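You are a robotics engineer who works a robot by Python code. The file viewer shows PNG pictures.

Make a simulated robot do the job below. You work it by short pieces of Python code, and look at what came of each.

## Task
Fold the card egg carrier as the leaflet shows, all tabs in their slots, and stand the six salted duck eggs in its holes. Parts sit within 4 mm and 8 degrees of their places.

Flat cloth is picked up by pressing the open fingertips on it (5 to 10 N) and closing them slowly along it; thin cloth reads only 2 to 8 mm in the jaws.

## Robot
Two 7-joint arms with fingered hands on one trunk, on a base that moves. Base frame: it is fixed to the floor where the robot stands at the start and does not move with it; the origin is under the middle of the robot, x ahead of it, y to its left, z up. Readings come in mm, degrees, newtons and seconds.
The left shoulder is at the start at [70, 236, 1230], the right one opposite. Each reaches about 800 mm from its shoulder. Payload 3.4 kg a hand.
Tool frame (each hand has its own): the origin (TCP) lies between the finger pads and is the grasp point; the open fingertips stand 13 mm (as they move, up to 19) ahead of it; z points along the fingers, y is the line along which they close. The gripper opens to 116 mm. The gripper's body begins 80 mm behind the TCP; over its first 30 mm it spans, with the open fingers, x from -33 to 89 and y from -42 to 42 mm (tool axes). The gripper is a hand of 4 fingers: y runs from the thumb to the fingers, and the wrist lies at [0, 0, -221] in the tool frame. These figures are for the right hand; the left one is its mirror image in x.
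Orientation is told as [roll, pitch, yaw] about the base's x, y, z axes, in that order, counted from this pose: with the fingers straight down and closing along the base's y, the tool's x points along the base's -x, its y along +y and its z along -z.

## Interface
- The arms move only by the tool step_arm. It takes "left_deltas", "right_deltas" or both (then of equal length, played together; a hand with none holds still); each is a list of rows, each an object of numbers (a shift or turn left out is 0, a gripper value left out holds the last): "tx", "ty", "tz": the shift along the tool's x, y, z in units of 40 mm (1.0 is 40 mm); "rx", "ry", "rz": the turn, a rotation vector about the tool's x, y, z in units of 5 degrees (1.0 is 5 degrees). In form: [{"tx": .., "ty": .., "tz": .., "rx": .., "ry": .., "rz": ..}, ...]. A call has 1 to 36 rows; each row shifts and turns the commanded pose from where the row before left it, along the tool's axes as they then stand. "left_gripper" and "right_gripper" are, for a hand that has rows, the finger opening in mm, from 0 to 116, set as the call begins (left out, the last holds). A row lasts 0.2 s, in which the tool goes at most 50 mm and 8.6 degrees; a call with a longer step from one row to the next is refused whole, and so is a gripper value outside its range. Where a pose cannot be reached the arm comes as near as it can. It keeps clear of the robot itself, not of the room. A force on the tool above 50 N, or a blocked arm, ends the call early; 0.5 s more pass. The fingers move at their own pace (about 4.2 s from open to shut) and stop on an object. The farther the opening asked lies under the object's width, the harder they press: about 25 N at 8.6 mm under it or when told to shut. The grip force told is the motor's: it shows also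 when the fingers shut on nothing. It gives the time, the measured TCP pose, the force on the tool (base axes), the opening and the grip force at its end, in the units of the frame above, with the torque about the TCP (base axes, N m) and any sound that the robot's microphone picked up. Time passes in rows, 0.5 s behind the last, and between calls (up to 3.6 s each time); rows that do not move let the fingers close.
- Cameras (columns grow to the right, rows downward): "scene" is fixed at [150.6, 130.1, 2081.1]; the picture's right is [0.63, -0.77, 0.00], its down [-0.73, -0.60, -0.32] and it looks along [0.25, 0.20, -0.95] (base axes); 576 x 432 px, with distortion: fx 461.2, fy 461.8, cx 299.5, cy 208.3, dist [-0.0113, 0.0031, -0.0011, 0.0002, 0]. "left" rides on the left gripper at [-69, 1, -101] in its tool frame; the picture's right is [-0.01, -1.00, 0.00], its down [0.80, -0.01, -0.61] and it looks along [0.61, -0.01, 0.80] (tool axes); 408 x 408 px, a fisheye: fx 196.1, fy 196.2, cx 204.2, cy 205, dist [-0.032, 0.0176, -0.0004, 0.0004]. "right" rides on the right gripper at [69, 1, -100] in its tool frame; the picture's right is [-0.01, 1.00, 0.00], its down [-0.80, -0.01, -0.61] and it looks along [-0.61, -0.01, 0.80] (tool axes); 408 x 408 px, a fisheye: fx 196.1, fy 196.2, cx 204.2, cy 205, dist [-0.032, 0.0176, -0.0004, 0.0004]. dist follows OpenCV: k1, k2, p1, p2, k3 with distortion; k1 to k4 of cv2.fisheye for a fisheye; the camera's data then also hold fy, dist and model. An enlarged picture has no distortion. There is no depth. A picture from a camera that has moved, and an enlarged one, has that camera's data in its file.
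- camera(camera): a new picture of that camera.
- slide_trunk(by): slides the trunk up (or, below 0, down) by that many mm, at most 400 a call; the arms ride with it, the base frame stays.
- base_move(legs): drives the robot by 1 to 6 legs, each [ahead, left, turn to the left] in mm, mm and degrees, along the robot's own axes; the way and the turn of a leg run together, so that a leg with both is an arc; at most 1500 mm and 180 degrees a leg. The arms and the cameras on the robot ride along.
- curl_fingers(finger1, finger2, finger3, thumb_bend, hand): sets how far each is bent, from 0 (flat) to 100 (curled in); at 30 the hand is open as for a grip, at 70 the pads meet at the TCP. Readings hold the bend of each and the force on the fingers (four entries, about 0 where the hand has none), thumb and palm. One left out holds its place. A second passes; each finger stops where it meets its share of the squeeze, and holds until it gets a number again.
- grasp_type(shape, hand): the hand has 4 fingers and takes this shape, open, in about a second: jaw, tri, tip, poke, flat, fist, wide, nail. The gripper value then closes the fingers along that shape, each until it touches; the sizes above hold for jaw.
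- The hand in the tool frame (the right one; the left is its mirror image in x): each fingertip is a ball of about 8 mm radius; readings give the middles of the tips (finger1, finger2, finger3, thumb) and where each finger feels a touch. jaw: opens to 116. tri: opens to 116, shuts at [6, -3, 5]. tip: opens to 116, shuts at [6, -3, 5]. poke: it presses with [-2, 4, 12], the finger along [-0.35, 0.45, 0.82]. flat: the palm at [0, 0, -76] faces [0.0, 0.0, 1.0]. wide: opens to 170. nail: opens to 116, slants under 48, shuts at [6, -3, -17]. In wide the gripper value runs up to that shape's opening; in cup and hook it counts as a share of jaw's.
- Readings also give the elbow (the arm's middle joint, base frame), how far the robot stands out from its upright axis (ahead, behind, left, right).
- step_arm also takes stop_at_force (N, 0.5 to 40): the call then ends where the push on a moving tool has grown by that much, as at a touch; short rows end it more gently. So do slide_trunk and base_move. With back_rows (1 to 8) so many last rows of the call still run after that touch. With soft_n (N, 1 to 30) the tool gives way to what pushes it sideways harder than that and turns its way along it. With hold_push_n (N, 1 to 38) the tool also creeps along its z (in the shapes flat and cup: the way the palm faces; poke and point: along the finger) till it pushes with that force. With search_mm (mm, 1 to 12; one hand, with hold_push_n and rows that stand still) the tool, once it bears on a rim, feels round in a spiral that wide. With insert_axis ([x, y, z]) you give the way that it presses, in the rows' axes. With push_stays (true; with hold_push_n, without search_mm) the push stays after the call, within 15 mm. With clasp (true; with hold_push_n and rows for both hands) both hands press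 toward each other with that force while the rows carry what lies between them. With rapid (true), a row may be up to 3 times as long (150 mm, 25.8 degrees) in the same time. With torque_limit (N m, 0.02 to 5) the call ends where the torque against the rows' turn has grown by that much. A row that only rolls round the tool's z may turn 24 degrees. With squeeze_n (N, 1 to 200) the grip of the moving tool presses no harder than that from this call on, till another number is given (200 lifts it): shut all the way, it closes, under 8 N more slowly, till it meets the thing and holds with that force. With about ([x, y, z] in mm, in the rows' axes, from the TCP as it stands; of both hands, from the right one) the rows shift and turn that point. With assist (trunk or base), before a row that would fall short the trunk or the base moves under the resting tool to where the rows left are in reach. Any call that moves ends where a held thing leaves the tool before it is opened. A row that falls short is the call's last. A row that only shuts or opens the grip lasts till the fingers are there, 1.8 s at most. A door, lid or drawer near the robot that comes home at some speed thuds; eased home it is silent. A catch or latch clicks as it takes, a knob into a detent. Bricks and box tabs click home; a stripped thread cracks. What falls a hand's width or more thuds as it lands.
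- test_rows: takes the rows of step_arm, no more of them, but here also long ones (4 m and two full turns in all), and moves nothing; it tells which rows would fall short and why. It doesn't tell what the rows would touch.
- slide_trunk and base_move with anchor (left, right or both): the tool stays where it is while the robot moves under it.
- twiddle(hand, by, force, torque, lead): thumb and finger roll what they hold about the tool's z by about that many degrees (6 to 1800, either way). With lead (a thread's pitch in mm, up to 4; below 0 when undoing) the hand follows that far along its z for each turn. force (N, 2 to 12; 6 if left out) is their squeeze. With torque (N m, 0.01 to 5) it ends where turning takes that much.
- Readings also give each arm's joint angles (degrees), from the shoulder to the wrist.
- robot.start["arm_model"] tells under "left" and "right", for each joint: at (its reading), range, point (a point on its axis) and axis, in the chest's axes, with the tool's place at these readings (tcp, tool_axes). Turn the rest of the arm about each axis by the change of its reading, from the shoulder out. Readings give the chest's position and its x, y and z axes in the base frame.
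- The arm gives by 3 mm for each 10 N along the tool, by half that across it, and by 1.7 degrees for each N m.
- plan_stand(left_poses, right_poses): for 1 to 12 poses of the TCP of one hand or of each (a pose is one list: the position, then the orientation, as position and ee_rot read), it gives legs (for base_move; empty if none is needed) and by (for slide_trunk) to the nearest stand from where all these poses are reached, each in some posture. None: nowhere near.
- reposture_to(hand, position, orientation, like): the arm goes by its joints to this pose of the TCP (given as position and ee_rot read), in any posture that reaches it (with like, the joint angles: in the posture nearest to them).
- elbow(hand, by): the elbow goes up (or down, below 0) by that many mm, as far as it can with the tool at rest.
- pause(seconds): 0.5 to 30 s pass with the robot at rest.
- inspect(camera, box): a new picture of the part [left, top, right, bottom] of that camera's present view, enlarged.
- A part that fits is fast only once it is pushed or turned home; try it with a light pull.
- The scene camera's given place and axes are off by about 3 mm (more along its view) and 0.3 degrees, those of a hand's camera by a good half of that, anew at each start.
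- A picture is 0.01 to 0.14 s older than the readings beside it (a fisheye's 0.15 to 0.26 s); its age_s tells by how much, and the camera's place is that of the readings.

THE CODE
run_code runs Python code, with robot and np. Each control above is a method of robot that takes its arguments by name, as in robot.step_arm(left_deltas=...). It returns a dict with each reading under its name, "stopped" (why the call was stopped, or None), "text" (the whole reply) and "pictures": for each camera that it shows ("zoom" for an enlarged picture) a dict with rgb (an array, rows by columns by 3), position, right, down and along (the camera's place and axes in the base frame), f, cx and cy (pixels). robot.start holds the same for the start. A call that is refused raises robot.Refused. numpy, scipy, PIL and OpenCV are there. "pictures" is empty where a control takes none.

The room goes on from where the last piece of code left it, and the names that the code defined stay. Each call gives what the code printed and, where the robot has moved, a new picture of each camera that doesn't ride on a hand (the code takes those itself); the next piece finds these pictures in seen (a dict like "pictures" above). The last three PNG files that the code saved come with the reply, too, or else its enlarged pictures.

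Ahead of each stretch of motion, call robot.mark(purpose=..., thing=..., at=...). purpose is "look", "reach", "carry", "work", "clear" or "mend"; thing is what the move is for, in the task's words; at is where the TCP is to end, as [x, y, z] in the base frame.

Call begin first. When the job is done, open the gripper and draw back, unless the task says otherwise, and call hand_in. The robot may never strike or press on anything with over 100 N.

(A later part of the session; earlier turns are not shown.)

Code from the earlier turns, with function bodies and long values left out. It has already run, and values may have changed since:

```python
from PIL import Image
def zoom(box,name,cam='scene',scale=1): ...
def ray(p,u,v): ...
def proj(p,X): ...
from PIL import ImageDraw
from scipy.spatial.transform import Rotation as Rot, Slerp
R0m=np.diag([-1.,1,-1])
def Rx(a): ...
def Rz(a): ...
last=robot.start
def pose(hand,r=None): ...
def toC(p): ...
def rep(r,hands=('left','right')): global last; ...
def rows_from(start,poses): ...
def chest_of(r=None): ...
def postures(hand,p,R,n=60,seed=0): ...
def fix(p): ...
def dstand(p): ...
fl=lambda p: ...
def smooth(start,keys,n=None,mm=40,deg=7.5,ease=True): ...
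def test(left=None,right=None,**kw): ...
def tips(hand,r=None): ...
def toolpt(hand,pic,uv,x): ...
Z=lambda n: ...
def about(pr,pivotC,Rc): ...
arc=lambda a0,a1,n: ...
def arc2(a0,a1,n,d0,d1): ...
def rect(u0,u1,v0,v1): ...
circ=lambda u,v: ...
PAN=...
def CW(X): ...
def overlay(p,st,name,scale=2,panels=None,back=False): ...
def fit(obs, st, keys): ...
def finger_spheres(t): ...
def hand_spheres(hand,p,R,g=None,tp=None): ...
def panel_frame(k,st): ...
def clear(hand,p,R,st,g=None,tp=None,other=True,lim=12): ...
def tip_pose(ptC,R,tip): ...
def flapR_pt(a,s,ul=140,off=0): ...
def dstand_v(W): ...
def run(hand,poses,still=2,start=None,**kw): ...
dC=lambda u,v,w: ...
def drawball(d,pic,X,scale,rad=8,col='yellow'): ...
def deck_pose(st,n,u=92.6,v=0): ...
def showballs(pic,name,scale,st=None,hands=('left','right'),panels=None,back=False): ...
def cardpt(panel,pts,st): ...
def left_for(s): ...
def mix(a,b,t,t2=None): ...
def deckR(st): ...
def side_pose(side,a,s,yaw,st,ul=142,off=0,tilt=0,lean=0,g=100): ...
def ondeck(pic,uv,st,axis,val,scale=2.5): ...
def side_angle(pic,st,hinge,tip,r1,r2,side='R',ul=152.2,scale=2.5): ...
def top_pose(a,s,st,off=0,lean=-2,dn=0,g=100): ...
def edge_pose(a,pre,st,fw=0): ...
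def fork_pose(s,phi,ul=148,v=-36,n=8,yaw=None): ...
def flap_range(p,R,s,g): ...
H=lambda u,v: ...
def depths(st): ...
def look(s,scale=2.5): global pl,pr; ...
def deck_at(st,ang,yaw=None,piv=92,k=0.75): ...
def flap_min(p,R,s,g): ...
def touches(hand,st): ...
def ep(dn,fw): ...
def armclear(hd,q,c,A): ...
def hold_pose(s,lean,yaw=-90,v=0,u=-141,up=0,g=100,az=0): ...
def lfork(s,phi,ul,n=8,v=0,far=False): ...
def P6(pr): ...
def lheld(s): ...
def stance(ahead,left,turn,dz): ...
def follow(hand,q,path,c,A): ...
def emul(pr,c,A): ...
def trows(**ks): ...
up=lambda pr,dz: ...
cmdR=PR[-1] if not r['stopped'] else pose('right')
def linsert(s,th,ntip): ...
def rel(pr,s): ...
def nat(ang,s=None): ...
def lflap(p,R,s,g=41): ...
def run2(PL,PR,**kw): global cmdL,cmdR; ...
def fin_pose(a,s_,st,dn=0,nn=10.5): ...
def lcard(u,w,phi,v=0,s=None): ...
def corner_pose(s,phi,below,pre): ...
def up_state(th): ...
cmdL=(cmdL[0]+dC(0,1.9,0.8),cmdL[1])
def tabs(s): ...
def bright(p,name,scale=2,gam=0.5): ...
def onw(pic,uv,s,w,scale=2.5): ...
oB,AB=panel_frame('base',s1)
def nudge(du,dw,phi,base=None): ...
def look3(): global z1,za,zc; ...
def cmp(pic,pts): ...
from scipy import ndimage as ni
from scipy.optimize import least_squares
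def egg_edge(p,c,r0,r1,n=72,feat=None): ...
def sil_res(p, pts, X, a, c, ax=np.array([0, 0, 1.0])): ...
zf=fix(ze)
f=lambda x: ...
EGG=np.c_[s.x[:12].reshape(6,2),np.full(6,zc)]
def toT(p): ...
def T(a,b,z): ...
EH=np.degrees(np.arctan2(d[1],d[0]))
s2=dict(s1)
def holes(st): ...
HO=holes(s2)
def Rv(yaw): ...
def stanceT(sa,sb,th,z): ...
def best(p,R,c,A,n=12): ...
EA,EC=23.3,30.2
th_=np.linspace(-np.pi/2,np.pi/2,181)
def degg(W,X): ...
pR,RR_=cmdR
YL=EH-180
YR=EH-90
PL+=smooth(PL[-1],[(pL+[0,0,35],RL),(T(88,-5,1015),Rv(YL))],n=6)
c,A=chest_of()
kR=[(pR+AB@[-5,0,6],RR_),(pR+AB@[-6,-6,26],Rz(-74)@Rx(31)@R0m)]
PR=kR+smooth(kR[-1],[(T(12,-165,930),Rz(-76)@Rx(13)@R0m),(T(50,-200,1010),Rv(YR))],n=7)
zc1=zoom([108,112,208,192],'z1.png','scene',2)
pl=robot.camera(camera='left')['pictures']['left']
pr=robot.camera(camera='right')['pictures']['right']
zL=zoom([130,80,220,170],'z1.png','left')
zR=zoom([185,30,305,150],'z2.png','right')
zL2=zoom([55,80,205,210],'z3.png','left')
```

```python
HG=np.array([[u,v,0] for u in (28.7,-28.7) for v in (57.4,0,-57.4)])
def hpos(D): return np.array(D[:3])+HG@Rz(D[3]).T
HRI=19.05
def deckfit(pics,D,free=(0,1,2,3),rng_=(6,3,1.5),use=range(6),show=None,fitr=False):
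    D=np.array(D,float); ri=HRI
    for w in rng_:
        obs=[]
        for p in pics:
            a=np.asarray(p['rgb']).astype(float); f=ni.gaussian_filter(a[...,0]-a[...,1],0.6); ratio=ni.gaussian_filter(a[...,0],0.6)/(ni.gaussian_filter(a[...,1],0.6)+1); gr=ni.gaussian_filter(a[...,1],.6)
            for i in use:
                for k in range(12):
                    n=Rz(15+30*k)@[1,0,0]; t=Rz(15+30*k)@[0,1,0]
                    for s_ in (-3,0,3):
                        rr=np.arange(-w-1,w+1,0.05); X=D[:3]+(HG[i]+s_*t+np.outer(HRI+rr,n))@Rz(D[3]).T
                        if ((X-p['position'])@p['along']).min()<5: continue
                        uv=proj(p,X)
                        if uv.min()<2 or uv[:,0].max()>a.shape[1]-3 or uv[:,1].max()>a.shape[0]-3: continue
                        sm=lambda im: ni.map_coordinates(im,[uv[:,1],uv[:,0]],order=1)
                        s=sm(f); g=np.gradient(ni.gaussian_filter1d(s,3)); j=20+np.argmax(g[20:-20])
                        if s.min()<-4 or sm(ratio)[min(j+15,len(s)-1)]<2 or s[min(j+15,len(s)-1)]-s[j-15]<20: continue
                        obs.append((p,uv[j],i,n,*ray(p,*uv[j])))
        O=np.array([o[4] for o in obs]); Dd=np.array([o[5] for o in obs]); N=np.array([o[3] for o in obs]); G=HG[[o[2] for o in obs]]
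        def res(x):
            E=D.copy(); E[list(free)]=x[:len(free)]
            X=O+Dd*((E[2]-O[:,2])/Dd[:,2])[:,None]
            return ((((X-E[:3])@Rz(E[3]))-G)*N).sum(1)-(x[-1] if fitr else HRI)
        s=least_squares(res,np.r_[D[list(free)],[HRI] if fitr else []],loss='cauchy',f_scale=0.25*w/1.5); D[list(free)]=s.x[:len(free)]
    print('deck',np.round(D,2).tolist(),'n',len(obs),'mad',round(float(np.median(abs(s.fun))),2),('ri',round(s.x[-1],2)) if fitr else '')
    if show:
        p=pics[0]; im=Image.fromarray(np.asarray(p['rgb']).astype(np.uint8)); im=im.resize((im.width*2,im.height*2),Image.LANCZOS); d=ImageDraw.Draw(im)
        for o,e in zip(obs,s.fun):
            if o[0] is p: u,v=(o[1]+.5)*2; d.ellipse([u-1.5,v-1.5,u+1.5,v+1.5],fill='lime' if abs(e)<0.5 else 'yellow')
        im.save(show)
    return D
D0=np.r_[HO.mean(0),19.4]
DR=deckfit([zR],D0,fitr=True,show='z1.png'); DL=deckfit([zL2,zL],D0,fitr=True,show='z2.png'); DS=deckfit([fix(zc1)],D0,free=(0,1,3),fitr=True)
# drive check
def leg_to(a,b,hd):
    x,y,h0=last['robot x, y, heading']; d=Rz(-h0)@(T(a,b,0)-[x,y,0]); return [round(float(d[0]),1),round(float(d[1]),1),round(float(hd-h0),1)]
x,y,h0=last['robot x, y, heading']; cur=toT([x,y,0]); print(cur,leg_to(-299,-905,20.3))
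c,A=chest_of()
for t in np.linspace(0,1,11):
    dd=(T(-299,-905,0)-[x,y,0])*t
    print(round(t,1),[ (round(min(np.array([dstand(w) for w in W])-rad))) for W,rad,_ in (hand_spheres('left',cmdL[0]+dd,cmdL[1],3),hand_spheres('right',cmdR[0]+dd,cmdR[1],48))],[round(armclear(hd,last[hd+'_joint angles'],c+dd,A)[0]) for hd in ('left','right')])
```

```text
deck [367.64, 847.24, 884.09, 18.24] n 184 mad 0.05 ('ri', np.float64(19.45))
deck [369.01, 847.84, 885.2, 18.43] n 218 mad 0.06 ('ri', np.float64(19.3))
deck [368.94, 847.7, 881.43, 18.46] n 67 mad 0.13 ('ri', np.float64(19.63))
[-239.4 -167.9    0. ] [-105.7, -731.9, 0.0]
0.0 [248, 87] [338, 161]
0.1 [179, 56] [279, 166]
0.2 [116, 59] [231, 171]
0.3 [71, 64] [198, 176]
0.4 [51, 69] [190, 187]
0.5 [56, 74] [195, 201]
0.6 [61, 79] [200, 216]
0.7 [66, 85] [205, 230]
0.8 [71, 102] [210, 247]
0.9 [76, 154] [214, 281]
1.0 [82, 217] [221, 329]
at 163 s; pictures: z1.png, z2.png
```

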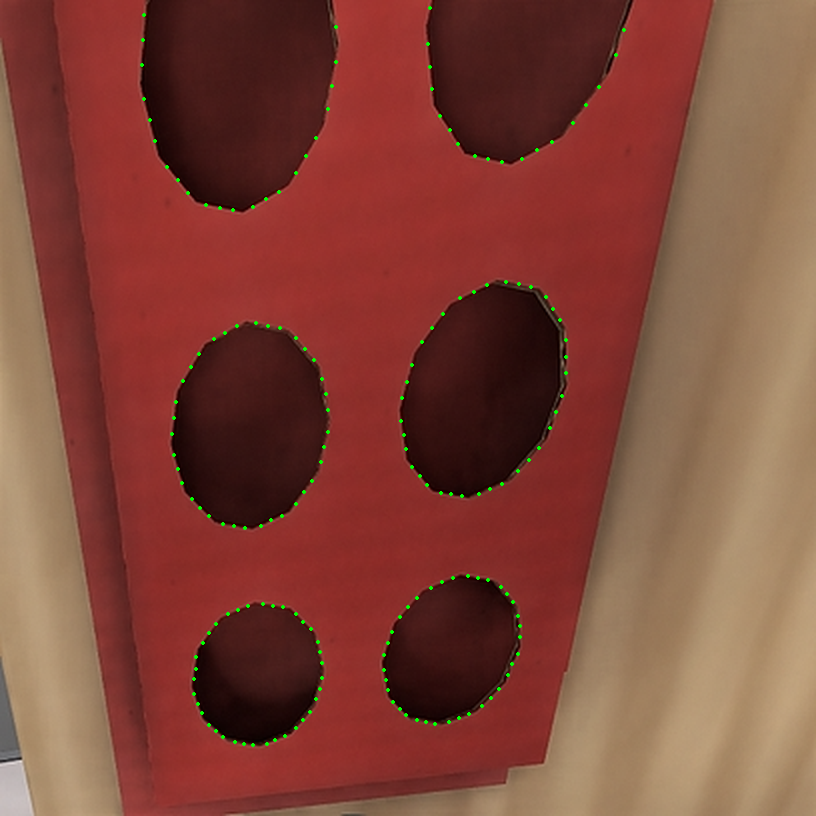

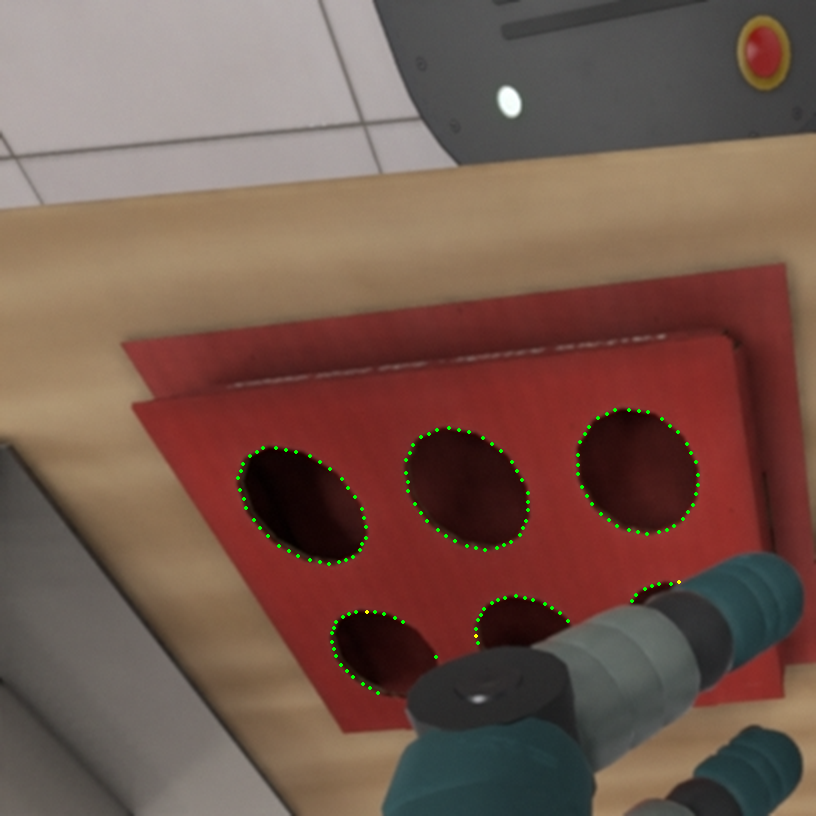

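```python
def drive(a,b,hd):
    global cmdL,cmdR
    r=robot.base_move(legs=[leg_to(a,b,hd)]); rep(r); cmdL=pose('left'); cmdR=pose('right')
    x,y,h0=r['robot x, y, heading']; print('robot',toT([x,y,0]),h0,'L',toT(cmdL[0]),'R',toT(cmdR[0])); return r
def after(p,a,b):
    x,y,h0=last['robot x, y, heading']; return fl(p+T(a,b,0)-[x,y,0])
robot.mark(purpose='reach',thing='salted duck eggs',at=after(cmdR[0],-299,-905))
r=drive(-299,-905,20.3)
zc2=zoom([108,112,208,192],'z1.png','scene',2)
pl=robot.camera(camera='left')['pictures']['left']; pr=robot.camera(camera='right')['pictures']['right']
bright(pl,'pl.png',2.5,0.8); bright(pr,'pr.png',2.5,0.8)
```

```text
t 166.8 stopped: None
left C [ -80.5 -602.2  158.4] base [ 465.4  234.6 1010.4] rpyC [   0.3    0.1 -176.4] F_C [-0.2 -0.2  0.7] M [-0.01, 0.0, -0.05] grip 3.0 0.0 ff [0.1, 0.0, 0.0, 0.0, 0.0, 0.0] q [50.5, 49.4, -67.2, 132.0, 65.5, -99.5, -22.8]
right C [ -87.1 -798.8  157.6] base [ 487.6   39.2 1009.6] rpyC [ -0.1  -0.2 -86.7] F_C [0.8 0.1 0. ] M [-0.04, -0.01, -0.02] grip 48.4 0.1 ff [0.1, 0.0, 0.0, 0.0, 0.1, 0.1] q [39.3, 25.2, -65.2, 130.3, 52.2, -115.4, 94.4]
robot [-296.6 -896.     0. ] 20.2 L [  27.6 -734.3 1010.4] R [  -7.3 -927.8 1009.6]
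at 167 s; pictures: scene, z1.png, pl.png, pr.png
```

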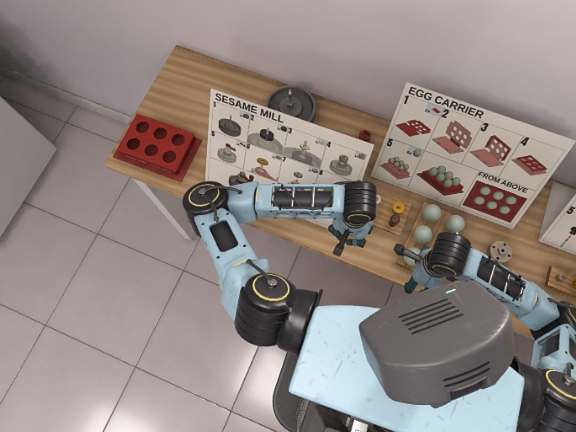

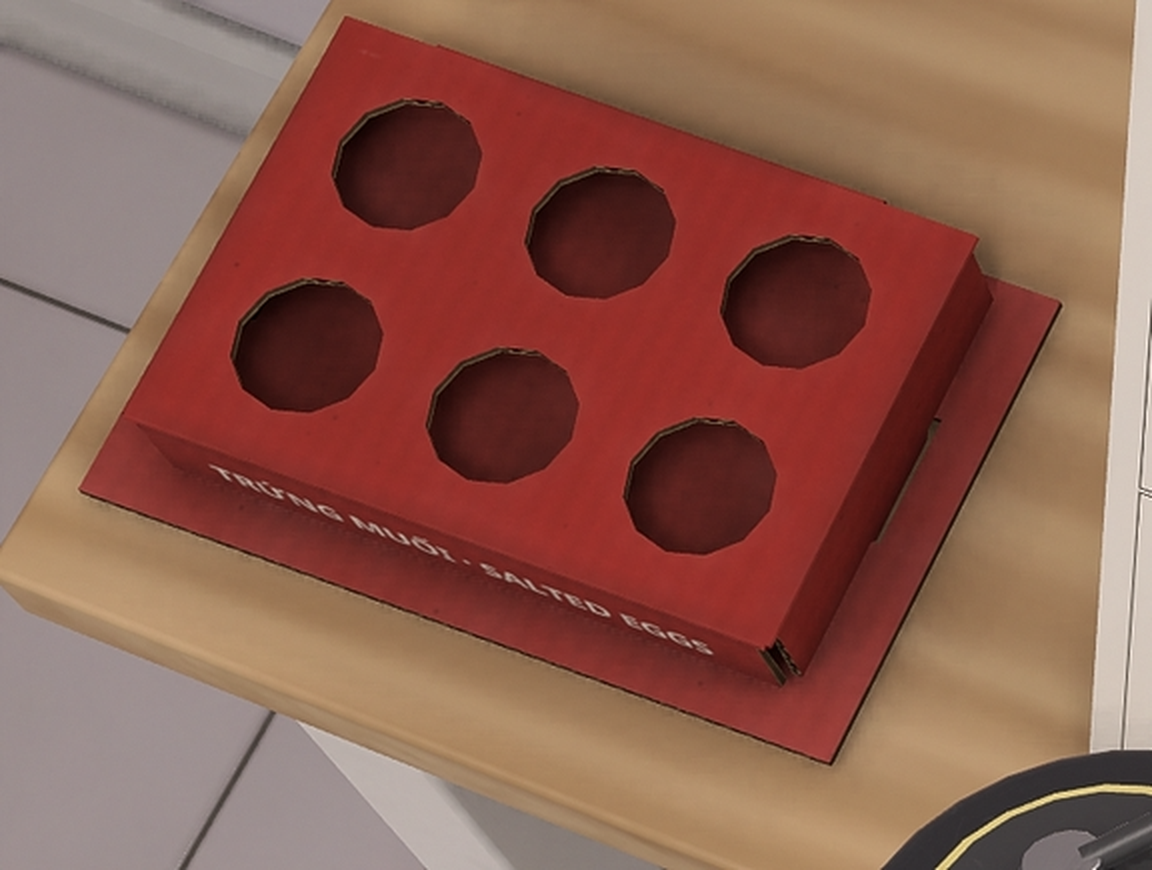

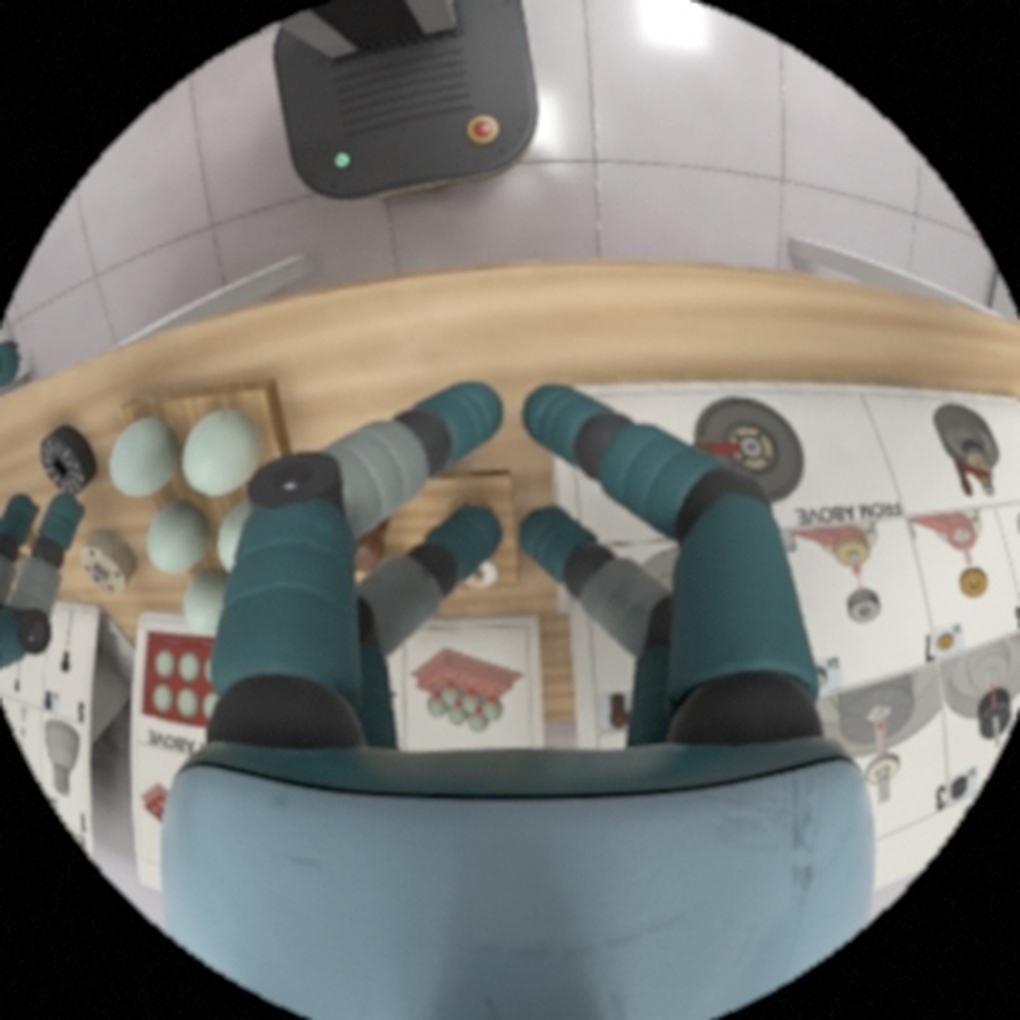

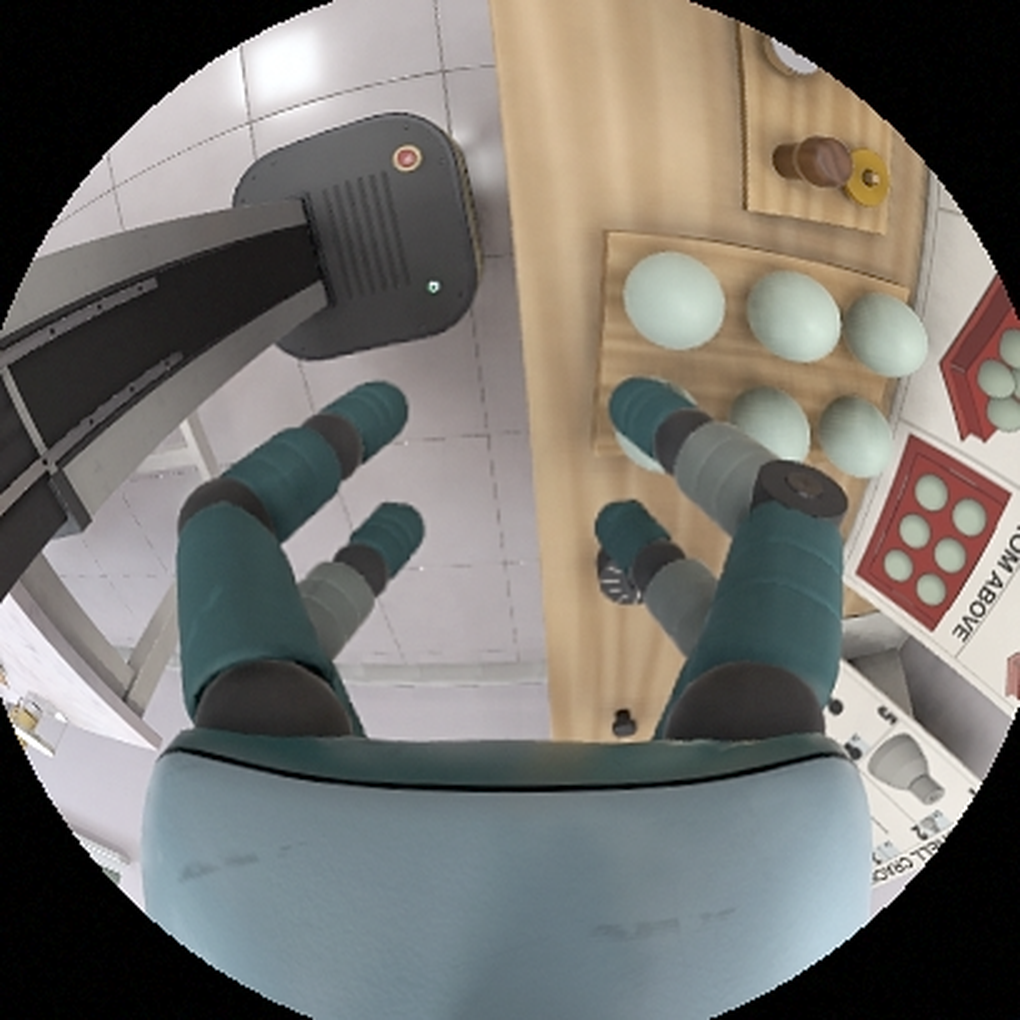

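```python
for pitch in (57.4,57.7,58.0,58.3):
    HG=np.array([[u*pitch,v*pitch,0] for u in (.5,-.5) for v in (1,0,-1)]); HRI=19.55
    print(pitch,end=' '); DS=deckfit([fix(zc2)],DS,free=(0,1,3),fitr=True)
def axis_of(t): v=np.array([np.tan(np.radians(t[0])),np.tan(np.radians(t[1])),1]); return v/np.linalg.norm(v)
def egg_pts(p,X,tilt,w,n=90):
    a=ni.gaussian_filter(np.asarray(p['rgb']).astype(float),(0.6,0.6,0)); ax=axis_of(tilt)
    Mi=np.eye(3)+(EC/EA-1)*np.outer(ax,ax); o=np.linalg.solve(Mi,p['position']-X); L=np.linalg.norm(o); e=o/L
    e1=np.cross(e,[1,0.1,0]); e1/=np.linalg.norm(e1); e2=np.cross(e,e1); out=[]
    rr=np.arange(-w-1.2,w+1.2,0.05)
    for t in np.linspace(0,2*np.pi,n,endpoint=False):
        P=X+(e*EA**2/L+np.outer(EA*np.sqrt(1-(EA/L)**2)+rr,e1*np.cos(t)+e2*np.sin(t)))@Mi.T
        if ((P-p['position'])@p['along']).min()<5: continue
        uv=proj(p,P)
        if uv.min()<2 or uv[:,0].max()>a.shape[1]-3 or uv[:,1].max()>a.shape[0]-3: continue
        S=np.stack([ni.map_coordinates(a[...,k],[uv[:,1],uv[:,0]],order=1) for k in range(3)],1)
        F=np.c_[S,2*(S[:,1]-S[:,0])]
        g=np.linalg.norm(np.gradient(ni.gaussian_filter1d(F,3,axis=0),axis=0),axis=1); j=24+np.argmax(g[24:-24])
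        ins=S[j-22]
        if np.linalg.norm(F[j+15]-F[j-15])<18 or ins[1]<75 or not(0.93<ins[1]/ins[0]<1.2): continue
        out.append(uv[j])
    return np.array(out).reshape(-1,2)
def sres(O,Dd,X,tilt,a,c):
    ax=axis_of(tilt); M=np.eye(3)+(a/c-1)*np.outer(ax,ax); o=(O-X)@M; d=Dd@M; d/=np.linalg.norm(d,axis=1)[:,None]
    return np.linalg.norm(np.cross(o,d),axis=1)-a
def eggfit(pics,X,tilt=(0,0),free=(0,1,2),rng_=(5,2.5,1.2),show=None,quiet=False):
    x=np.r_[X,tilt,EA,EC].astype(float); free=list(free)
    for w in rng_:
        pts=[egg_pts(p,x[:3],x[3:5],w) for p in pics]; rs=[ray(p,*q) for p,Q in zip(pics,pts) for q in Q]
        if len(rs)<12: print('too few',len(rs)); return x
        O=np.array([r[0] for r in rs]); Dd=np.array([r[1] for r in rs])
        def res(y):
            z=x.copy(); z[free]=y; return sres(O,Dd,z[:3],z[3:5],z[5],z[6])
        s=least_squares(res,x[free],loss='cauchy',f_scale=0.1*w); x[free]=s.x
    if not quiet: print('egg',np.round(x,2).tolist(),'n',len(rs),'mad',round(float(np.median(abs(s.fun))),3))
    if show:
        p=pics[0]; im=Image.fromarray(np.asarray(p['rgb']).astype(np.uint8)); im=im.resize((im.width*2,im.height*2),Image.LANCZOS); d=ImageDraw.Draw(im)
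        for q,e in zip(pts[0],s.fun): u,v=(q+.5)*2; d.ellipse([u-1.5,v-1.5,u+1.5,v+1.5],fill='blue' if abs(e)<0.3 else 'red')
        im.save(show)
    return x
def zoom_on(cam,full,P,m=3):
    uv=proj(full,np.atleast_2d(P)); lo=uv.min(0)-m; hi=uv.max(0)+m; Hh,Ww=np.shape(full['rgb'])[:2]
    box=[int(max(0,lo[0])),int(max(0,lo[1])),int(min(Ww,hi[0])),int(min(Hh,hi[1]))]
    return robot.inspect(camera=cam,box=box)['pictures']['zoom']
_sp=np.random.default_rng(1).normal(size=(300,3)); _sp/=np.linalg.norm(_sp,axis=1)[:,None]
def zegg(cam,full,X,m=7): return zoom_on(cam,full,X+_sp*[EA+m,EA+m,EC+m],0)
ZR={i:zegg('right',pr,EGG[i]) for i in (0,1,2,5)}; ZL={i:zegg('left',pl,EGG[i]) for i in (0,3,4)}
for i in ZR: print('R',i,EGG[i],end=' '); eggfit([ZR[i]],EGG[i],free=(0,1,2,6),show='z1.png' if i==2 else None)
for i in ZL: print('L',i,EGG[i],end=' '); eggfit([ZL[i]],EGG[i],free=(0,1,2,6),show='z2.png' if i==3 else None)
x=eggfit([ZR[0],ZL[0],zf],EGG[0],free=range(7))
```

```text
57.4 deck [369.26, 848.34, 881.43, 18.31] n 216 mad 0.35 ('ri', np.float64(19.67))
57.7 deck [369.26, 848.34, 881.43, 18.32] n 216 mad 0.21 ('ri', np.float64(19.66))
58.0 deck [369.26, 848.34, 881.43, 18.31] n 216 mad 0.07 ('ri', np.float64(19.65))
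58.3 deck [369.25, 848.34, 881.43, 18.32] n 216 mad 0.14 ('ri', np.float64(19.65))
R 0 [559.4  75.7 882. ] egg [558.91, 76.02, 885.28, 0.0, 0.0, 23.3, 31.27] n 90 mad 0.029
R 1 [626.1  90.  882. ] egg [625.11, 90.14, 884.8, 0.0, 0.0, 23.3, 31.73] n 74 mad 0.059
R 2 [692.6 104.3 882. ] egg [690.92, 104.31, 884.82, 0.0, 0.0, 23.3, 32.15] n 61 mad 0.037
R 5 [706.8  37.8 882. ] egg [705.21, 38.31, 884.86, 0.0, 0.0, 23.3, 32.08] n 57 mad 0.043
L 0 [559.4  75.7 882. ] egg [558.35, 77.29, 885.61, 0.0, 0.0, 23.3, 31.71] n 77 mad 0.113
L 3 [573.7   9.2 882. ] egg [572.62, 11.02, 885.3, 0.0, 0.0, 23.3, 32.4] n 68 mad 0.081
L 4 [640.3  23.5 882. ] egg [637.38, 26.53, 886.7, 0.0, 0.0, 23.3, 31.45] n 55 mad 0.055
egg [558.92, 76.01, 885.29, 1.37, 0.51, 23.3, 30.79] n 262 mad 0.122
at 167 s; pictures: z1.png, z2.png
```

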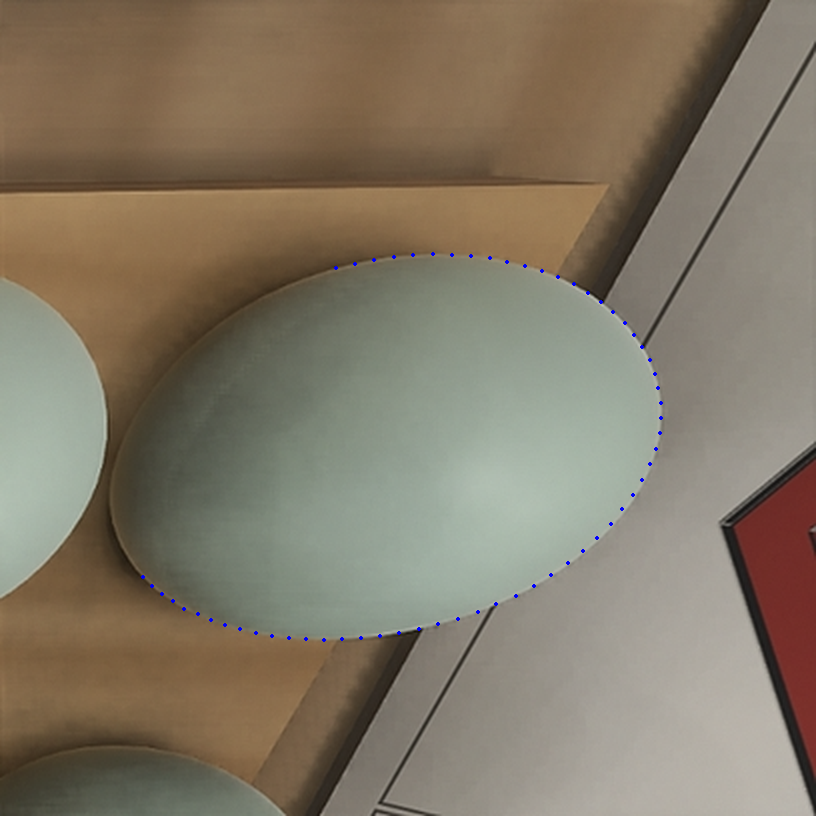

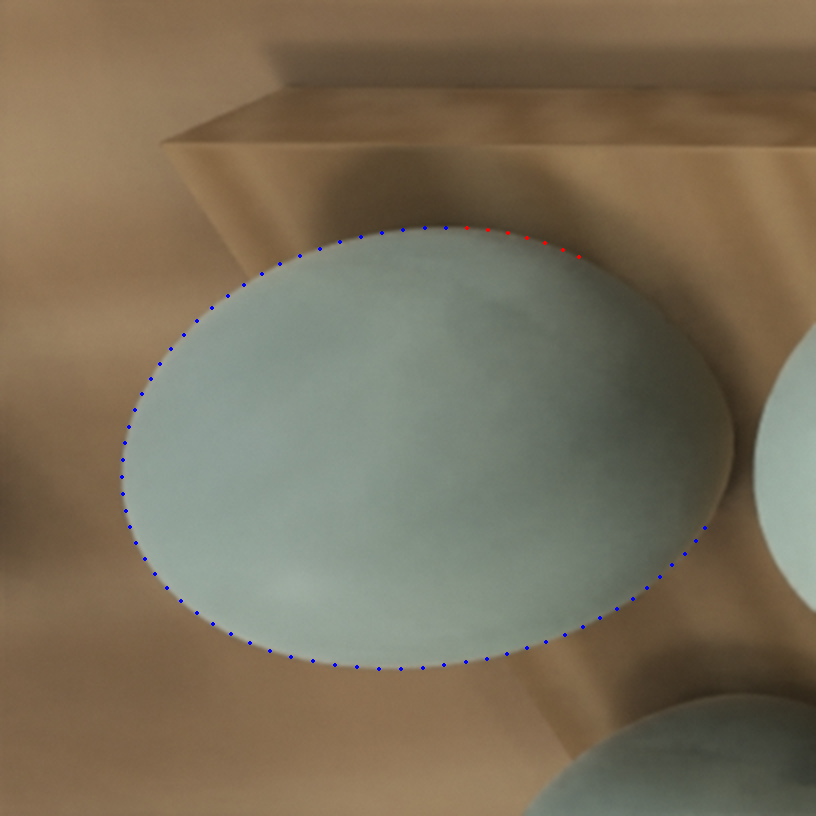

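```python
pitch=58.1; HG=np.array([[u*pitch,v*pitch,0] for u in (.5,-.5) for v in (1,0,-1)]); HRI=19.62
DS=deckfit([fix(zc2)],DS,free=(0,1,3),fitr=True); DR=deckfit([zR],DS,fitr=True); DL=deckfit([zL2,zL],DS,fitr=True)
EK=0.1
def sres(O,Dd,X,tilt,a,c,k=None):
    k=EK if k is None else k
    ax=axis_of(tilt); o=O-X; s0=-(o*Dd).sum(1)
    def F(s):
        P=o+Dd*s[:,None]; z=P@ax; r2=(P*P).sum(1)-z*z
        return r2/(1-k*z/c)**2+(z*a/c)**2
    for it in range(5):
        f0,fp,fm=F(s0),F(s0+.5),F(s0-.5); s0=s0-0.25*(fp-fm)/(fp+fm-2*f0)
    return np.sqrt(F(s0))-a
views=[('R',i,ZR[i]) for i in ZR]+[('L',i,ZL[i]) for i in ZL]+[('S',i,zf) for i in range(6)]
EC=31.5; data=[]
for cam,i,p in views:
    x=eggfit([p],EGG[i]+[0,0,3],free=(0,1) if cam=='S' else (0,1,2),quiet=True); Q=egg_pts(p,x[:3],(0,0),2); rs=[ray(p,*q) for q in Q]
    data.append((cam,i,np.array([r[0] for r in rs]),np.array([r[1] for r in rs])))
GG=np.array([[u,v,0] for v in (.5,-.5) for u in (-1,0,1)])
def res(y):
    ctr=y[:3]; yaw,pt,a,c,k=y[3:8]; off={'S':np.zeros(3),'R':y[8:11],'L':y[11:14]}
    return np.concatenate([sres(O,Dd,ctr+Rz(yaw)@GG[i]*pt+off[cam],(0,0),a,c,k) for cam,i,O,Dd in data]+[y[8:14]*0.1])
s=least_squares(res,np.r_[EGG.mean(0),EH,68.1,23.3,31,0.1,np.zeros(6)],loss='soft_l1',f_scale=0.2)
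print(np.round(s.x,3).tolist(),np.median(abs(s.fun)))
```

```text
deck [369.26, 848.34, 881.43, 18.31] n 216 mad 0.07 ('ri', np.float64(19.65))
deck [368.19, 847.55, 881.33, 18.24] n 183 mad 0.05 ('ri', np.float64(19.69))
deck [370.5, 846.78, 882.45, 18.44] n 219 mad 0.08 ('ri', np.float64(19.53))
[631.779, 56.955, 887.083, 12.12, 67.788, 23.397, 30.63, 0.083, 0.947, -0.004, -0.737, 0.048, 1.382, 0.471] 0.04780998039900908
at 167 s; pictures: none, as the robot has not moved
```

```python
y=s.x; EH=float(y[3]); EA,EC,EK=map(float,y[5:8]); EGG=y[:3]+GG@Rz(EH).T*y[4]; offR=y[8:11].copy(); offL=y[11:14].copy()
def degg(W,X):
    D=np.atleast_2d(W)-X; r=np.hypot(D[:,0],D[:,1]); pr_=EA*np.cos(th_)*(1-EK*np.sin(th_)); d=np.hypot(r[:,None]-pr_,D[:,2:3]-EC*np.sin(th_)).min(1)
    return np.where((r/EA)**2+(D[:,2]/EC)**2<1,-d,d)
from scipy.interpolate import BSpline
def bez(start,ctrl,end,n,acc=2.0,dec=3.0,rot=(0.1,0.7)):
    # smooth curve by control points, eased speed; returns n poses
    P=np.array([start[0]]+list(ctrl)+[end[0]]); k=min(3,len(P)-1); kn=np.r_[np.zeros(k),np.linspace(0,1,len(P)-k+1),np.ones(k)]
    Q=BSpline(kn,P,k)(np.linspace(0,1,600)); s=np.r_[0,np.cumsum(np.linalg.norm(np.diff(Q,axis=0),axis=1)+1e-9)]
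    i=np.arange(n)+.5; v=np.minimum(1,np.minimum(i/acc,(n-i)/dec)); u=np.cumsum(v)/v.sum()
    sl=Slerp([0,1],Rot.from_matrix([start[1],end[1]])); w=np.clip((u-rot[0])/(rot[1]-rot[0]),0,1)
    return [(np.array([np.interp(x*s[-1],s,Q[:,j]) for j in range(3)]),sl(ww).as_matrix()) for x,ww in zip(u,w)]
UP=np.array([0,0,1.]); GZ=3.5
onboard=set(range(6)); placed={}; held={'left':None,'right':None}
def check(PL,PR,gL,gR,skip=()):
    c,A=chest_of(); n=len(PL or PR); PP={'left':PL or [cmdL]*n,'right':PR or [cmdR]*n}; G={'left':gL,'right':gR}
    obst={f'e{i}':EGG[i] for i in onboard}; obst.update({f'h{i}':X for i,X in placed.items()})
    SP={hd:[hand_spheres(hd,*q,G[hd]) for q in PP[hd]] for hd in PP}
    for hd in PP:
        w,e,qs=follow(hd,last[hd+'_joint angles'],PP[hd],c,A); o={}
        for k,X in obst.items():
            d=min((degg(W,X)-rad).min() for W,rad,_ in SP[hd])
            if d<20: o[k]=round(float(d),1)
            if held[hd] is not None:
                d=min(degg(p+R@held[hd]+_sp*[EA,EA,EC],X).min() for p,R in PP[hd])
                if d<20: o['egg-'+k]=round(float(d),1)
        st=min(min(dstand(x)-r for x,r in zip(W,rad)) for W,rad,_ in SP[hd]); st=min(st,min(dstand(p-3*UP)-28 for p,R in PP[hd]))
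        P=np.array([(cmdL if hd=='left' else cmdR)[0]]+[q[0] for q in PP[hd]])
        print(hd,'margin',round(w,1),'err',round(e,1),'stand',round(st),'arm',round(min(armclear(hd,q,c,A)[0] for q in qs)),o,'steps',np.linalg.norm(np.diff(P,axis=0),axis=1))
    print('hands',[round(float((np.linalg.norm(a[0][:,None]-b[0][None],axis=2)-a[1][:,None]-b[1][None]).min())) for a,b in zip(SP['left'],SP['right'])])
gp=EGG[3]+offR*0.7+GZ*UP
PR=bez(cmdR,[gp+95*UP,gp+55*UP],(gp,Rv(YR)),9)
PL=bez(cmdL,[],(T(52,-785,1002),Rv(YL)),9)
check(PL,PR,48,48)
```

```text
left margin 12.7 err 0.0 stand 61 arm 203 {} steps [2.2 6.6 8.8 8.8 8.8 8.8 7.3 4.4 1.5]
right margin 4.3 err 0.0 stand 179 arm 288 {'e3': 5.1, 'e4': 5.0} steps [ 6.5 19.4 25.9 25.8 25.7 25.8 21.6 12.9  4.3]
hands [65, 67, 65, 62, 59, 55, 55, 57, 58]
at 167 s; pictures: none, as the robot has not moved
```

```python
robot.mark(purpose='reach',thing='first salted duck egg',at=fl(gp))
r=run2(PL,PR,left_gripper=48)
def cam(hd): return robot.camera(camera=hd)['pictures'][hd]
def intool(hd,X): p,R=pose(hd); return R.T@(np.asarray(X)[:3]-p)
pr=cam('right'); bright(pr,'pr.png',2.5,0.8)
z=zegg('right',pr,EGG[3]); x=eggfit([z],EGG[3],show='z1.png'); print(intool('right',x),last['right_fingertips']); xt=eggfit([z],x[:3],free=range(5),rng_=(1.5,1.2))
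z0=zegg('right',pr,EGG[0]); x0=eggfit([z0],EGG[0]); print(x[:3]-EGG[3],x0[:3]-EGG[0])
```

```text
t 169.5 stopped: None
left C [ -49.  -652.8  151. ] base [ 503.9  189.2 1003. ] rpyC [   0.2    0.1 -176.4] F_C [-0.7  0.1 -0.5] M [0.02, -0.01, -0.01] grip 46.9 0.0 ff [0.1, 0.0, 0.0, 0.0, 0.1, 0.1] q [52.9, 36.4, -70.2, 122.4, 62.7, -101.6, -20.2]
right C [  -6.  -841.4   38.3] base [574.1   8.9 890.3] rpyC [  0.   0. -86.] F_C [ 0.6 -0.1  0.7] M [-0.01, 0.01, 0.01] grip 48.4 0.1 ff [0.1, 0.0, 0.1, 0.0, 0.0, 0.0] q [42.4, 38.1, -76.0, 112.0, 49.8, -87.7, 77.9]
  * left joints allow a turn about the tool's z of [160.0, -200.0]
  * right joints allow a turn about the tool's z of [150.0, -270.0]
egg [573.64, 6.86, 886.21, 0.0, 0.0, 23.4, 30.63] n 71 mad 0.02
[-1.9 -0.9  4.1] [[19.5, 32.0, 5.0], [-19.4, 32.5, 5.0], [-18.7, -32.1, 3.6], [18.1, -32.1, 3.9]]
egg [573.65, 6.87, 886.2, -0.23, -0.04, 23.4, 30.63] n 70 mad 0.023
egg [559.53, 73.04, 885.9, 0.0, 0.0, 23.4, 30.63] n 90 mad 0.011
[ 1.  -2.7 -0.9] [ 1.1 -2.8 -1.2]
at 170 s; pictures: scene, pr.png, z1.png
```

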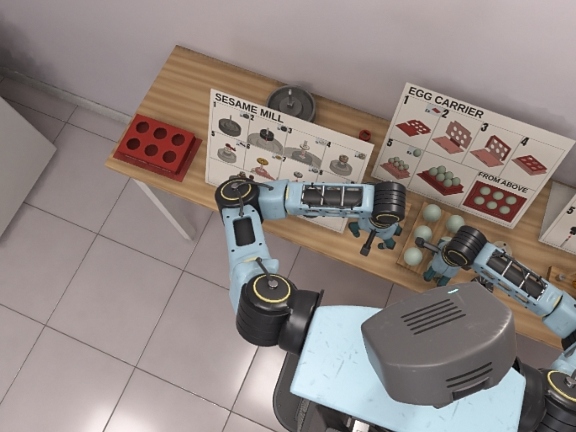

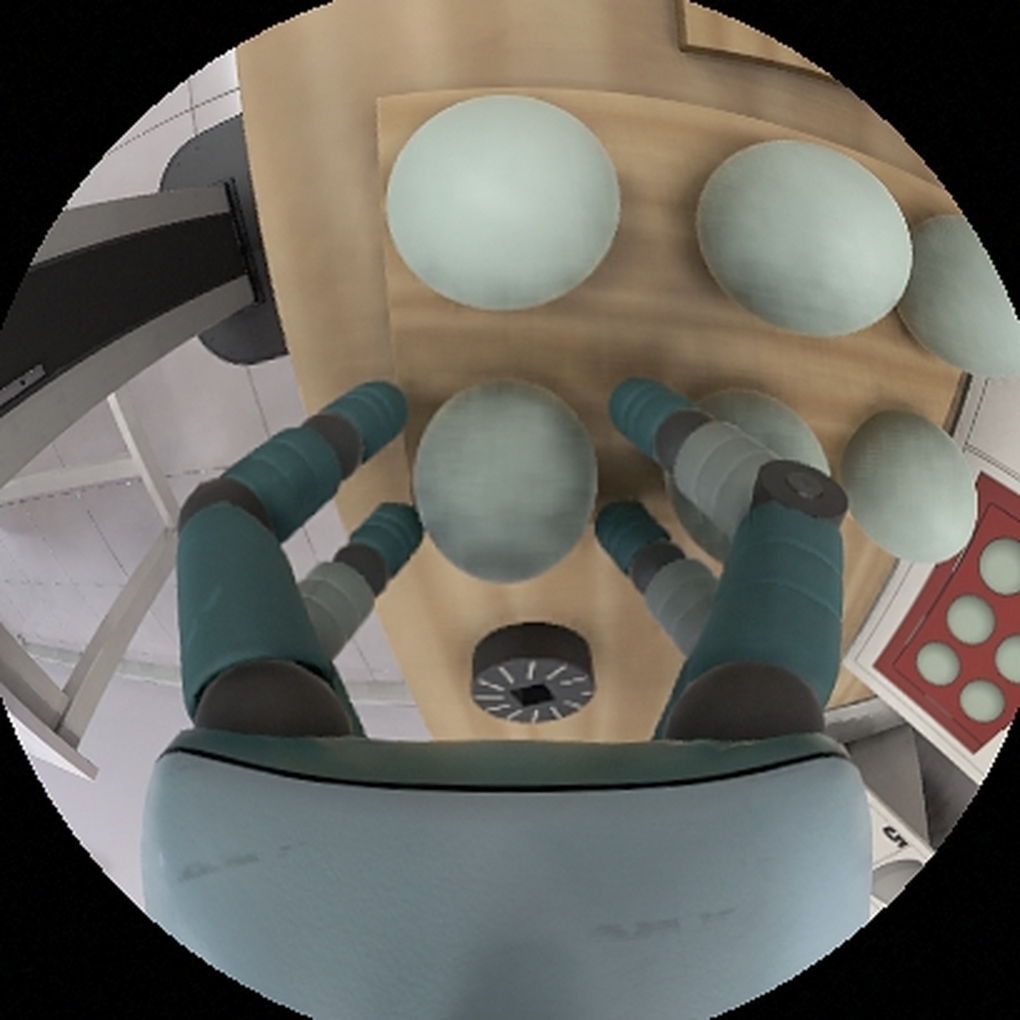

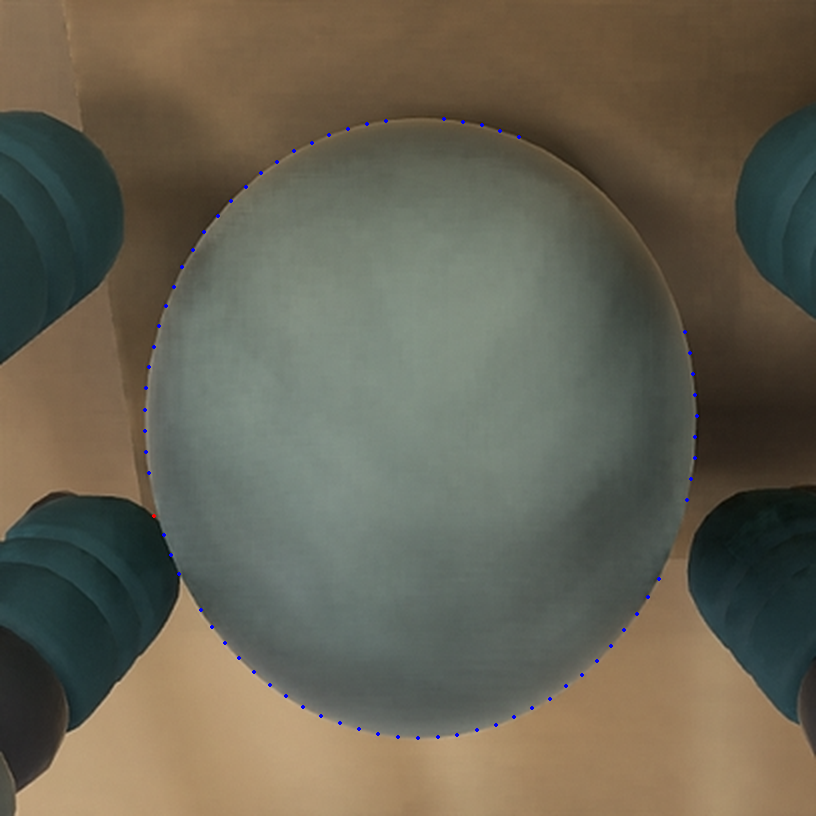

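```python
def tipcal(hd,full,g,name):
    p,R=pose(hd); m=1 if hd=='right' else -1; out=[]; ims=[]
    for sx in (1,-1):
        for sy in (1,-1):
            ct=np.array([19*sx,(g/2+8)*sy,5.]); X=p+R@ct; z=zoom_on(hd,full,X+_sp*13,0)
            a=ni.gaussian_filter(np.asarray(z['rgb']).astype(float),(1,1,0)); f=(a[...,1]+a[...,2])/(2*a[...,0]+10)
            e=X-z['position']; e/=np.linalg.norm(e); e1=R@[0,-sy,0]; e1-=e*(e1@e); e1/=np.linalg.norm(e1); e2=np.cross(e,e1); e2*=np.sign(e2@R[:,2])
            im=Image.fromarray((255*(np.asarray(z['rgb'])/255)**0.6).astype(np.uint8)); d=ImageDraw.Draw(im)
            for t in np.radians(np.arange(-35,61,5)):
                rr=np.arange(4.5,11.5,0.04); uv=proj(z,X+np.outer(rr,e1*np.cos(t)+e2*np.sin(t))); s_=ni.map_coordinates(f,[uv[:,1],uv[:,0]],order=1,mode='nearest')
                j=np.argmin(np.gradient(ni.gaussian_filter1d(s_,3))); out.append((X,*ray(z,*uv[j]))); d.ellipse([*(uv[j]-1.5),*(uv[j]+1.5)],fill='red')
            ims.append(np.asarray(im.resize((408,408))))
    Xs,O,Dd=map(np.array,zip(*out))
    s=least_squares(lambda y:np.linalg.norm(np.cross(Xs+R@y[:3]-O,Dd),axis=1)-y[3],[0,0,0,8],loss='cauchy',f_scale=0.15)
    s8=least_squares(lambda y:np.linalg.norm(np.cross(Xs+R@y[:3]-O,Dd),axis=1)-8,[0,0,0],loss='cauchy',f_scale=0.15)
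    print(hd,'seen TCP offset',np.round(s.x,2).tolist(),np.median(abs(s.fun)),np.round(s8.x,2).tolist(),np.median(abs(s8.fun))); Image.fromarray(np.vstack([np.hstack(ims[:2]),np.hstack(ims[2:])])).save(name); return s8.x[:3]
pl=cam('left')
TO={'right':tipcal('right',pr,48,'z1.png'),'left':tipcal('left',pl,47.5,'z2.png')}
```

```text
right seen TCP offset [-2.23, -0.04, 2.29, 7.44] 0.07469265432553174 [-1.11, 0.03, -0.68] 0.14831045749496985
left seen TCP offset [2.44, -1.88, 1.85, 7.34] 0.0969498747885118 [1.35, -1.86, -1.25] 0.1669419580025906
at 170 s; pictures: z1.png, z2.png
```

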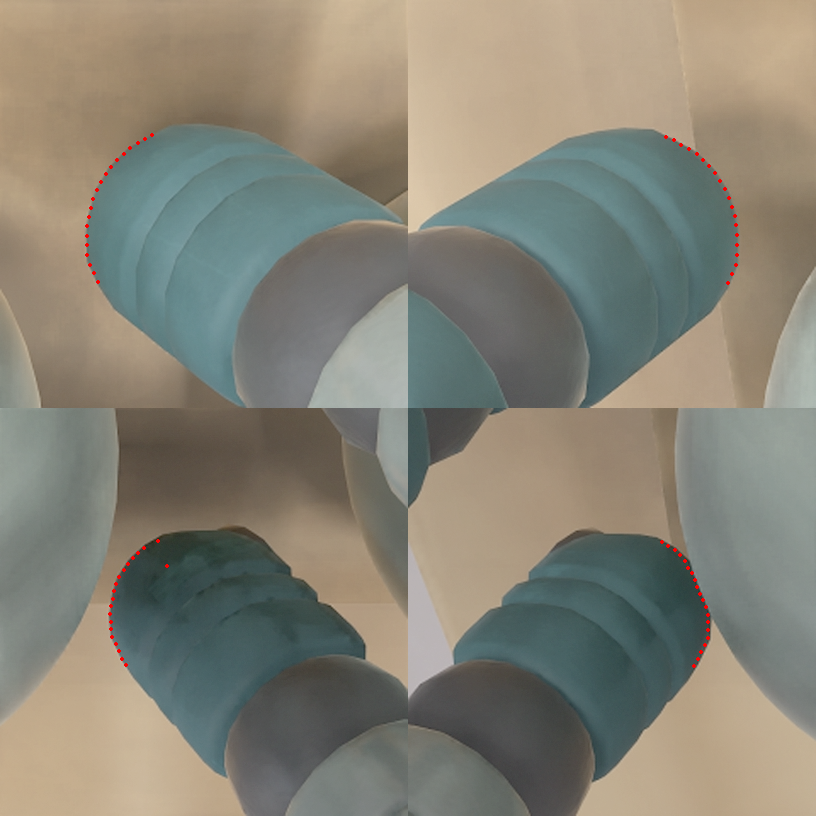

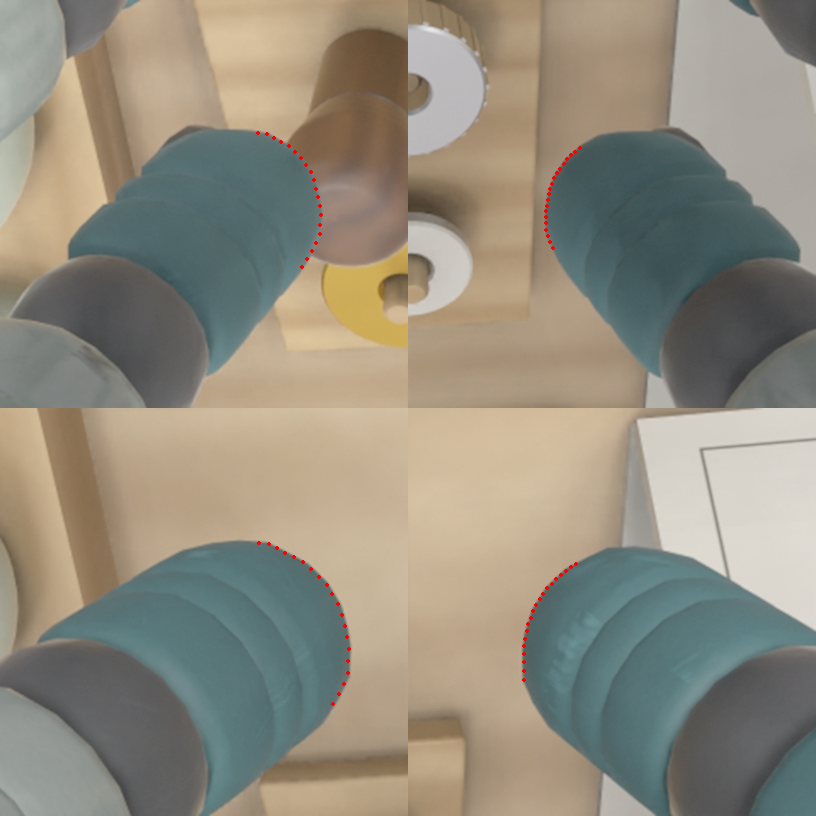

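```python
TO={'right':np.array([-1.3,0,0.]),'left':np.array([1.6,-1.9,-0.5])}
d=intool('right',x)-TO['right']-[0,0,GZ]; q=(cmdR[0]+cmdR[1]@(d*[1,1,0]),cmdR[1]); print(d)
robot.mark(purpose='reach',thing='first salted duck egg',at=fl(q[0]))
r=run2(None,[q]*4,right_gripper=0,squeeze_n=6)
print(last['right_fingertips'])
pr=cam('right'); bright(pr,'pr.png',2.5,0.8)
z=zegg('right',pr,x[:3]); x=eggfit([z],x[:3],show='z1.png'); print(intool('right',x)); xt=eggfit([z],x[:3],free=range(5),rng_=(1.5,1.2))
```

```text
[-0.6 -0.9  0.6]
t 170.9 stopped: None
left C [ -48.9 -652.7  150.9] base [ 504.   189.3 1002.9] rpyC [   0.2    0.1 -176.4] F_C [-0.1  0.3  0.9] M [0.0, -0.01, -0.01] grip 46.9 0.0 ff [0.1, 0.0, 0.1, 0.1, 0.0, 0.0] q [52.9, 36.4, -70.2, 122.4, 62.7, -101.6, -20.2]
right C [  -7.2 -841.2   38.9] base [572.9   8.9 890.9] rpyC [  0.   0. -86.] F_C [-0.4  1.   0.3] M [-0.01, 0.02, 0.0] grip 27.9 4.8 ff [3.5, 3.7, 3.7, 0.0, 3.5, 0.1] q [42.4, 38.3, -76.0, 112.5, 49.8, -87.8, 78.1]
  * left_mean force [0.05, 0.35, -0.35]
  * right_mean force [0.04, -0.09, 0.11]
  * right_touch [[13.3, 17.7, 5.8], [-14.5, 19.0, 6.0], [-13.1, -17.9, 5.8], [14.0, -17.2, 4.4]]
  * right joints allow a turn about the tool's z of [150.0, -270.0]
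[[18.9, 20.9, 4.5], [-18.5, 22.4, 5.3], [-19.0, -21.4, 4.9], [18.8, -20.9, 4.4]]
egg [574.52, 8.96, 886.53, 0.0, 0.0, 23.4, 30.63] n 56 mad 0.028
[-0.3  1.6  4.4]
egg [574.52, 8.86, 886.37, 0.49, -0.35, 23.4, 30.63] n 57 mad 0.019
at 171 s; pictures: scene, pr.png, z1.png
```

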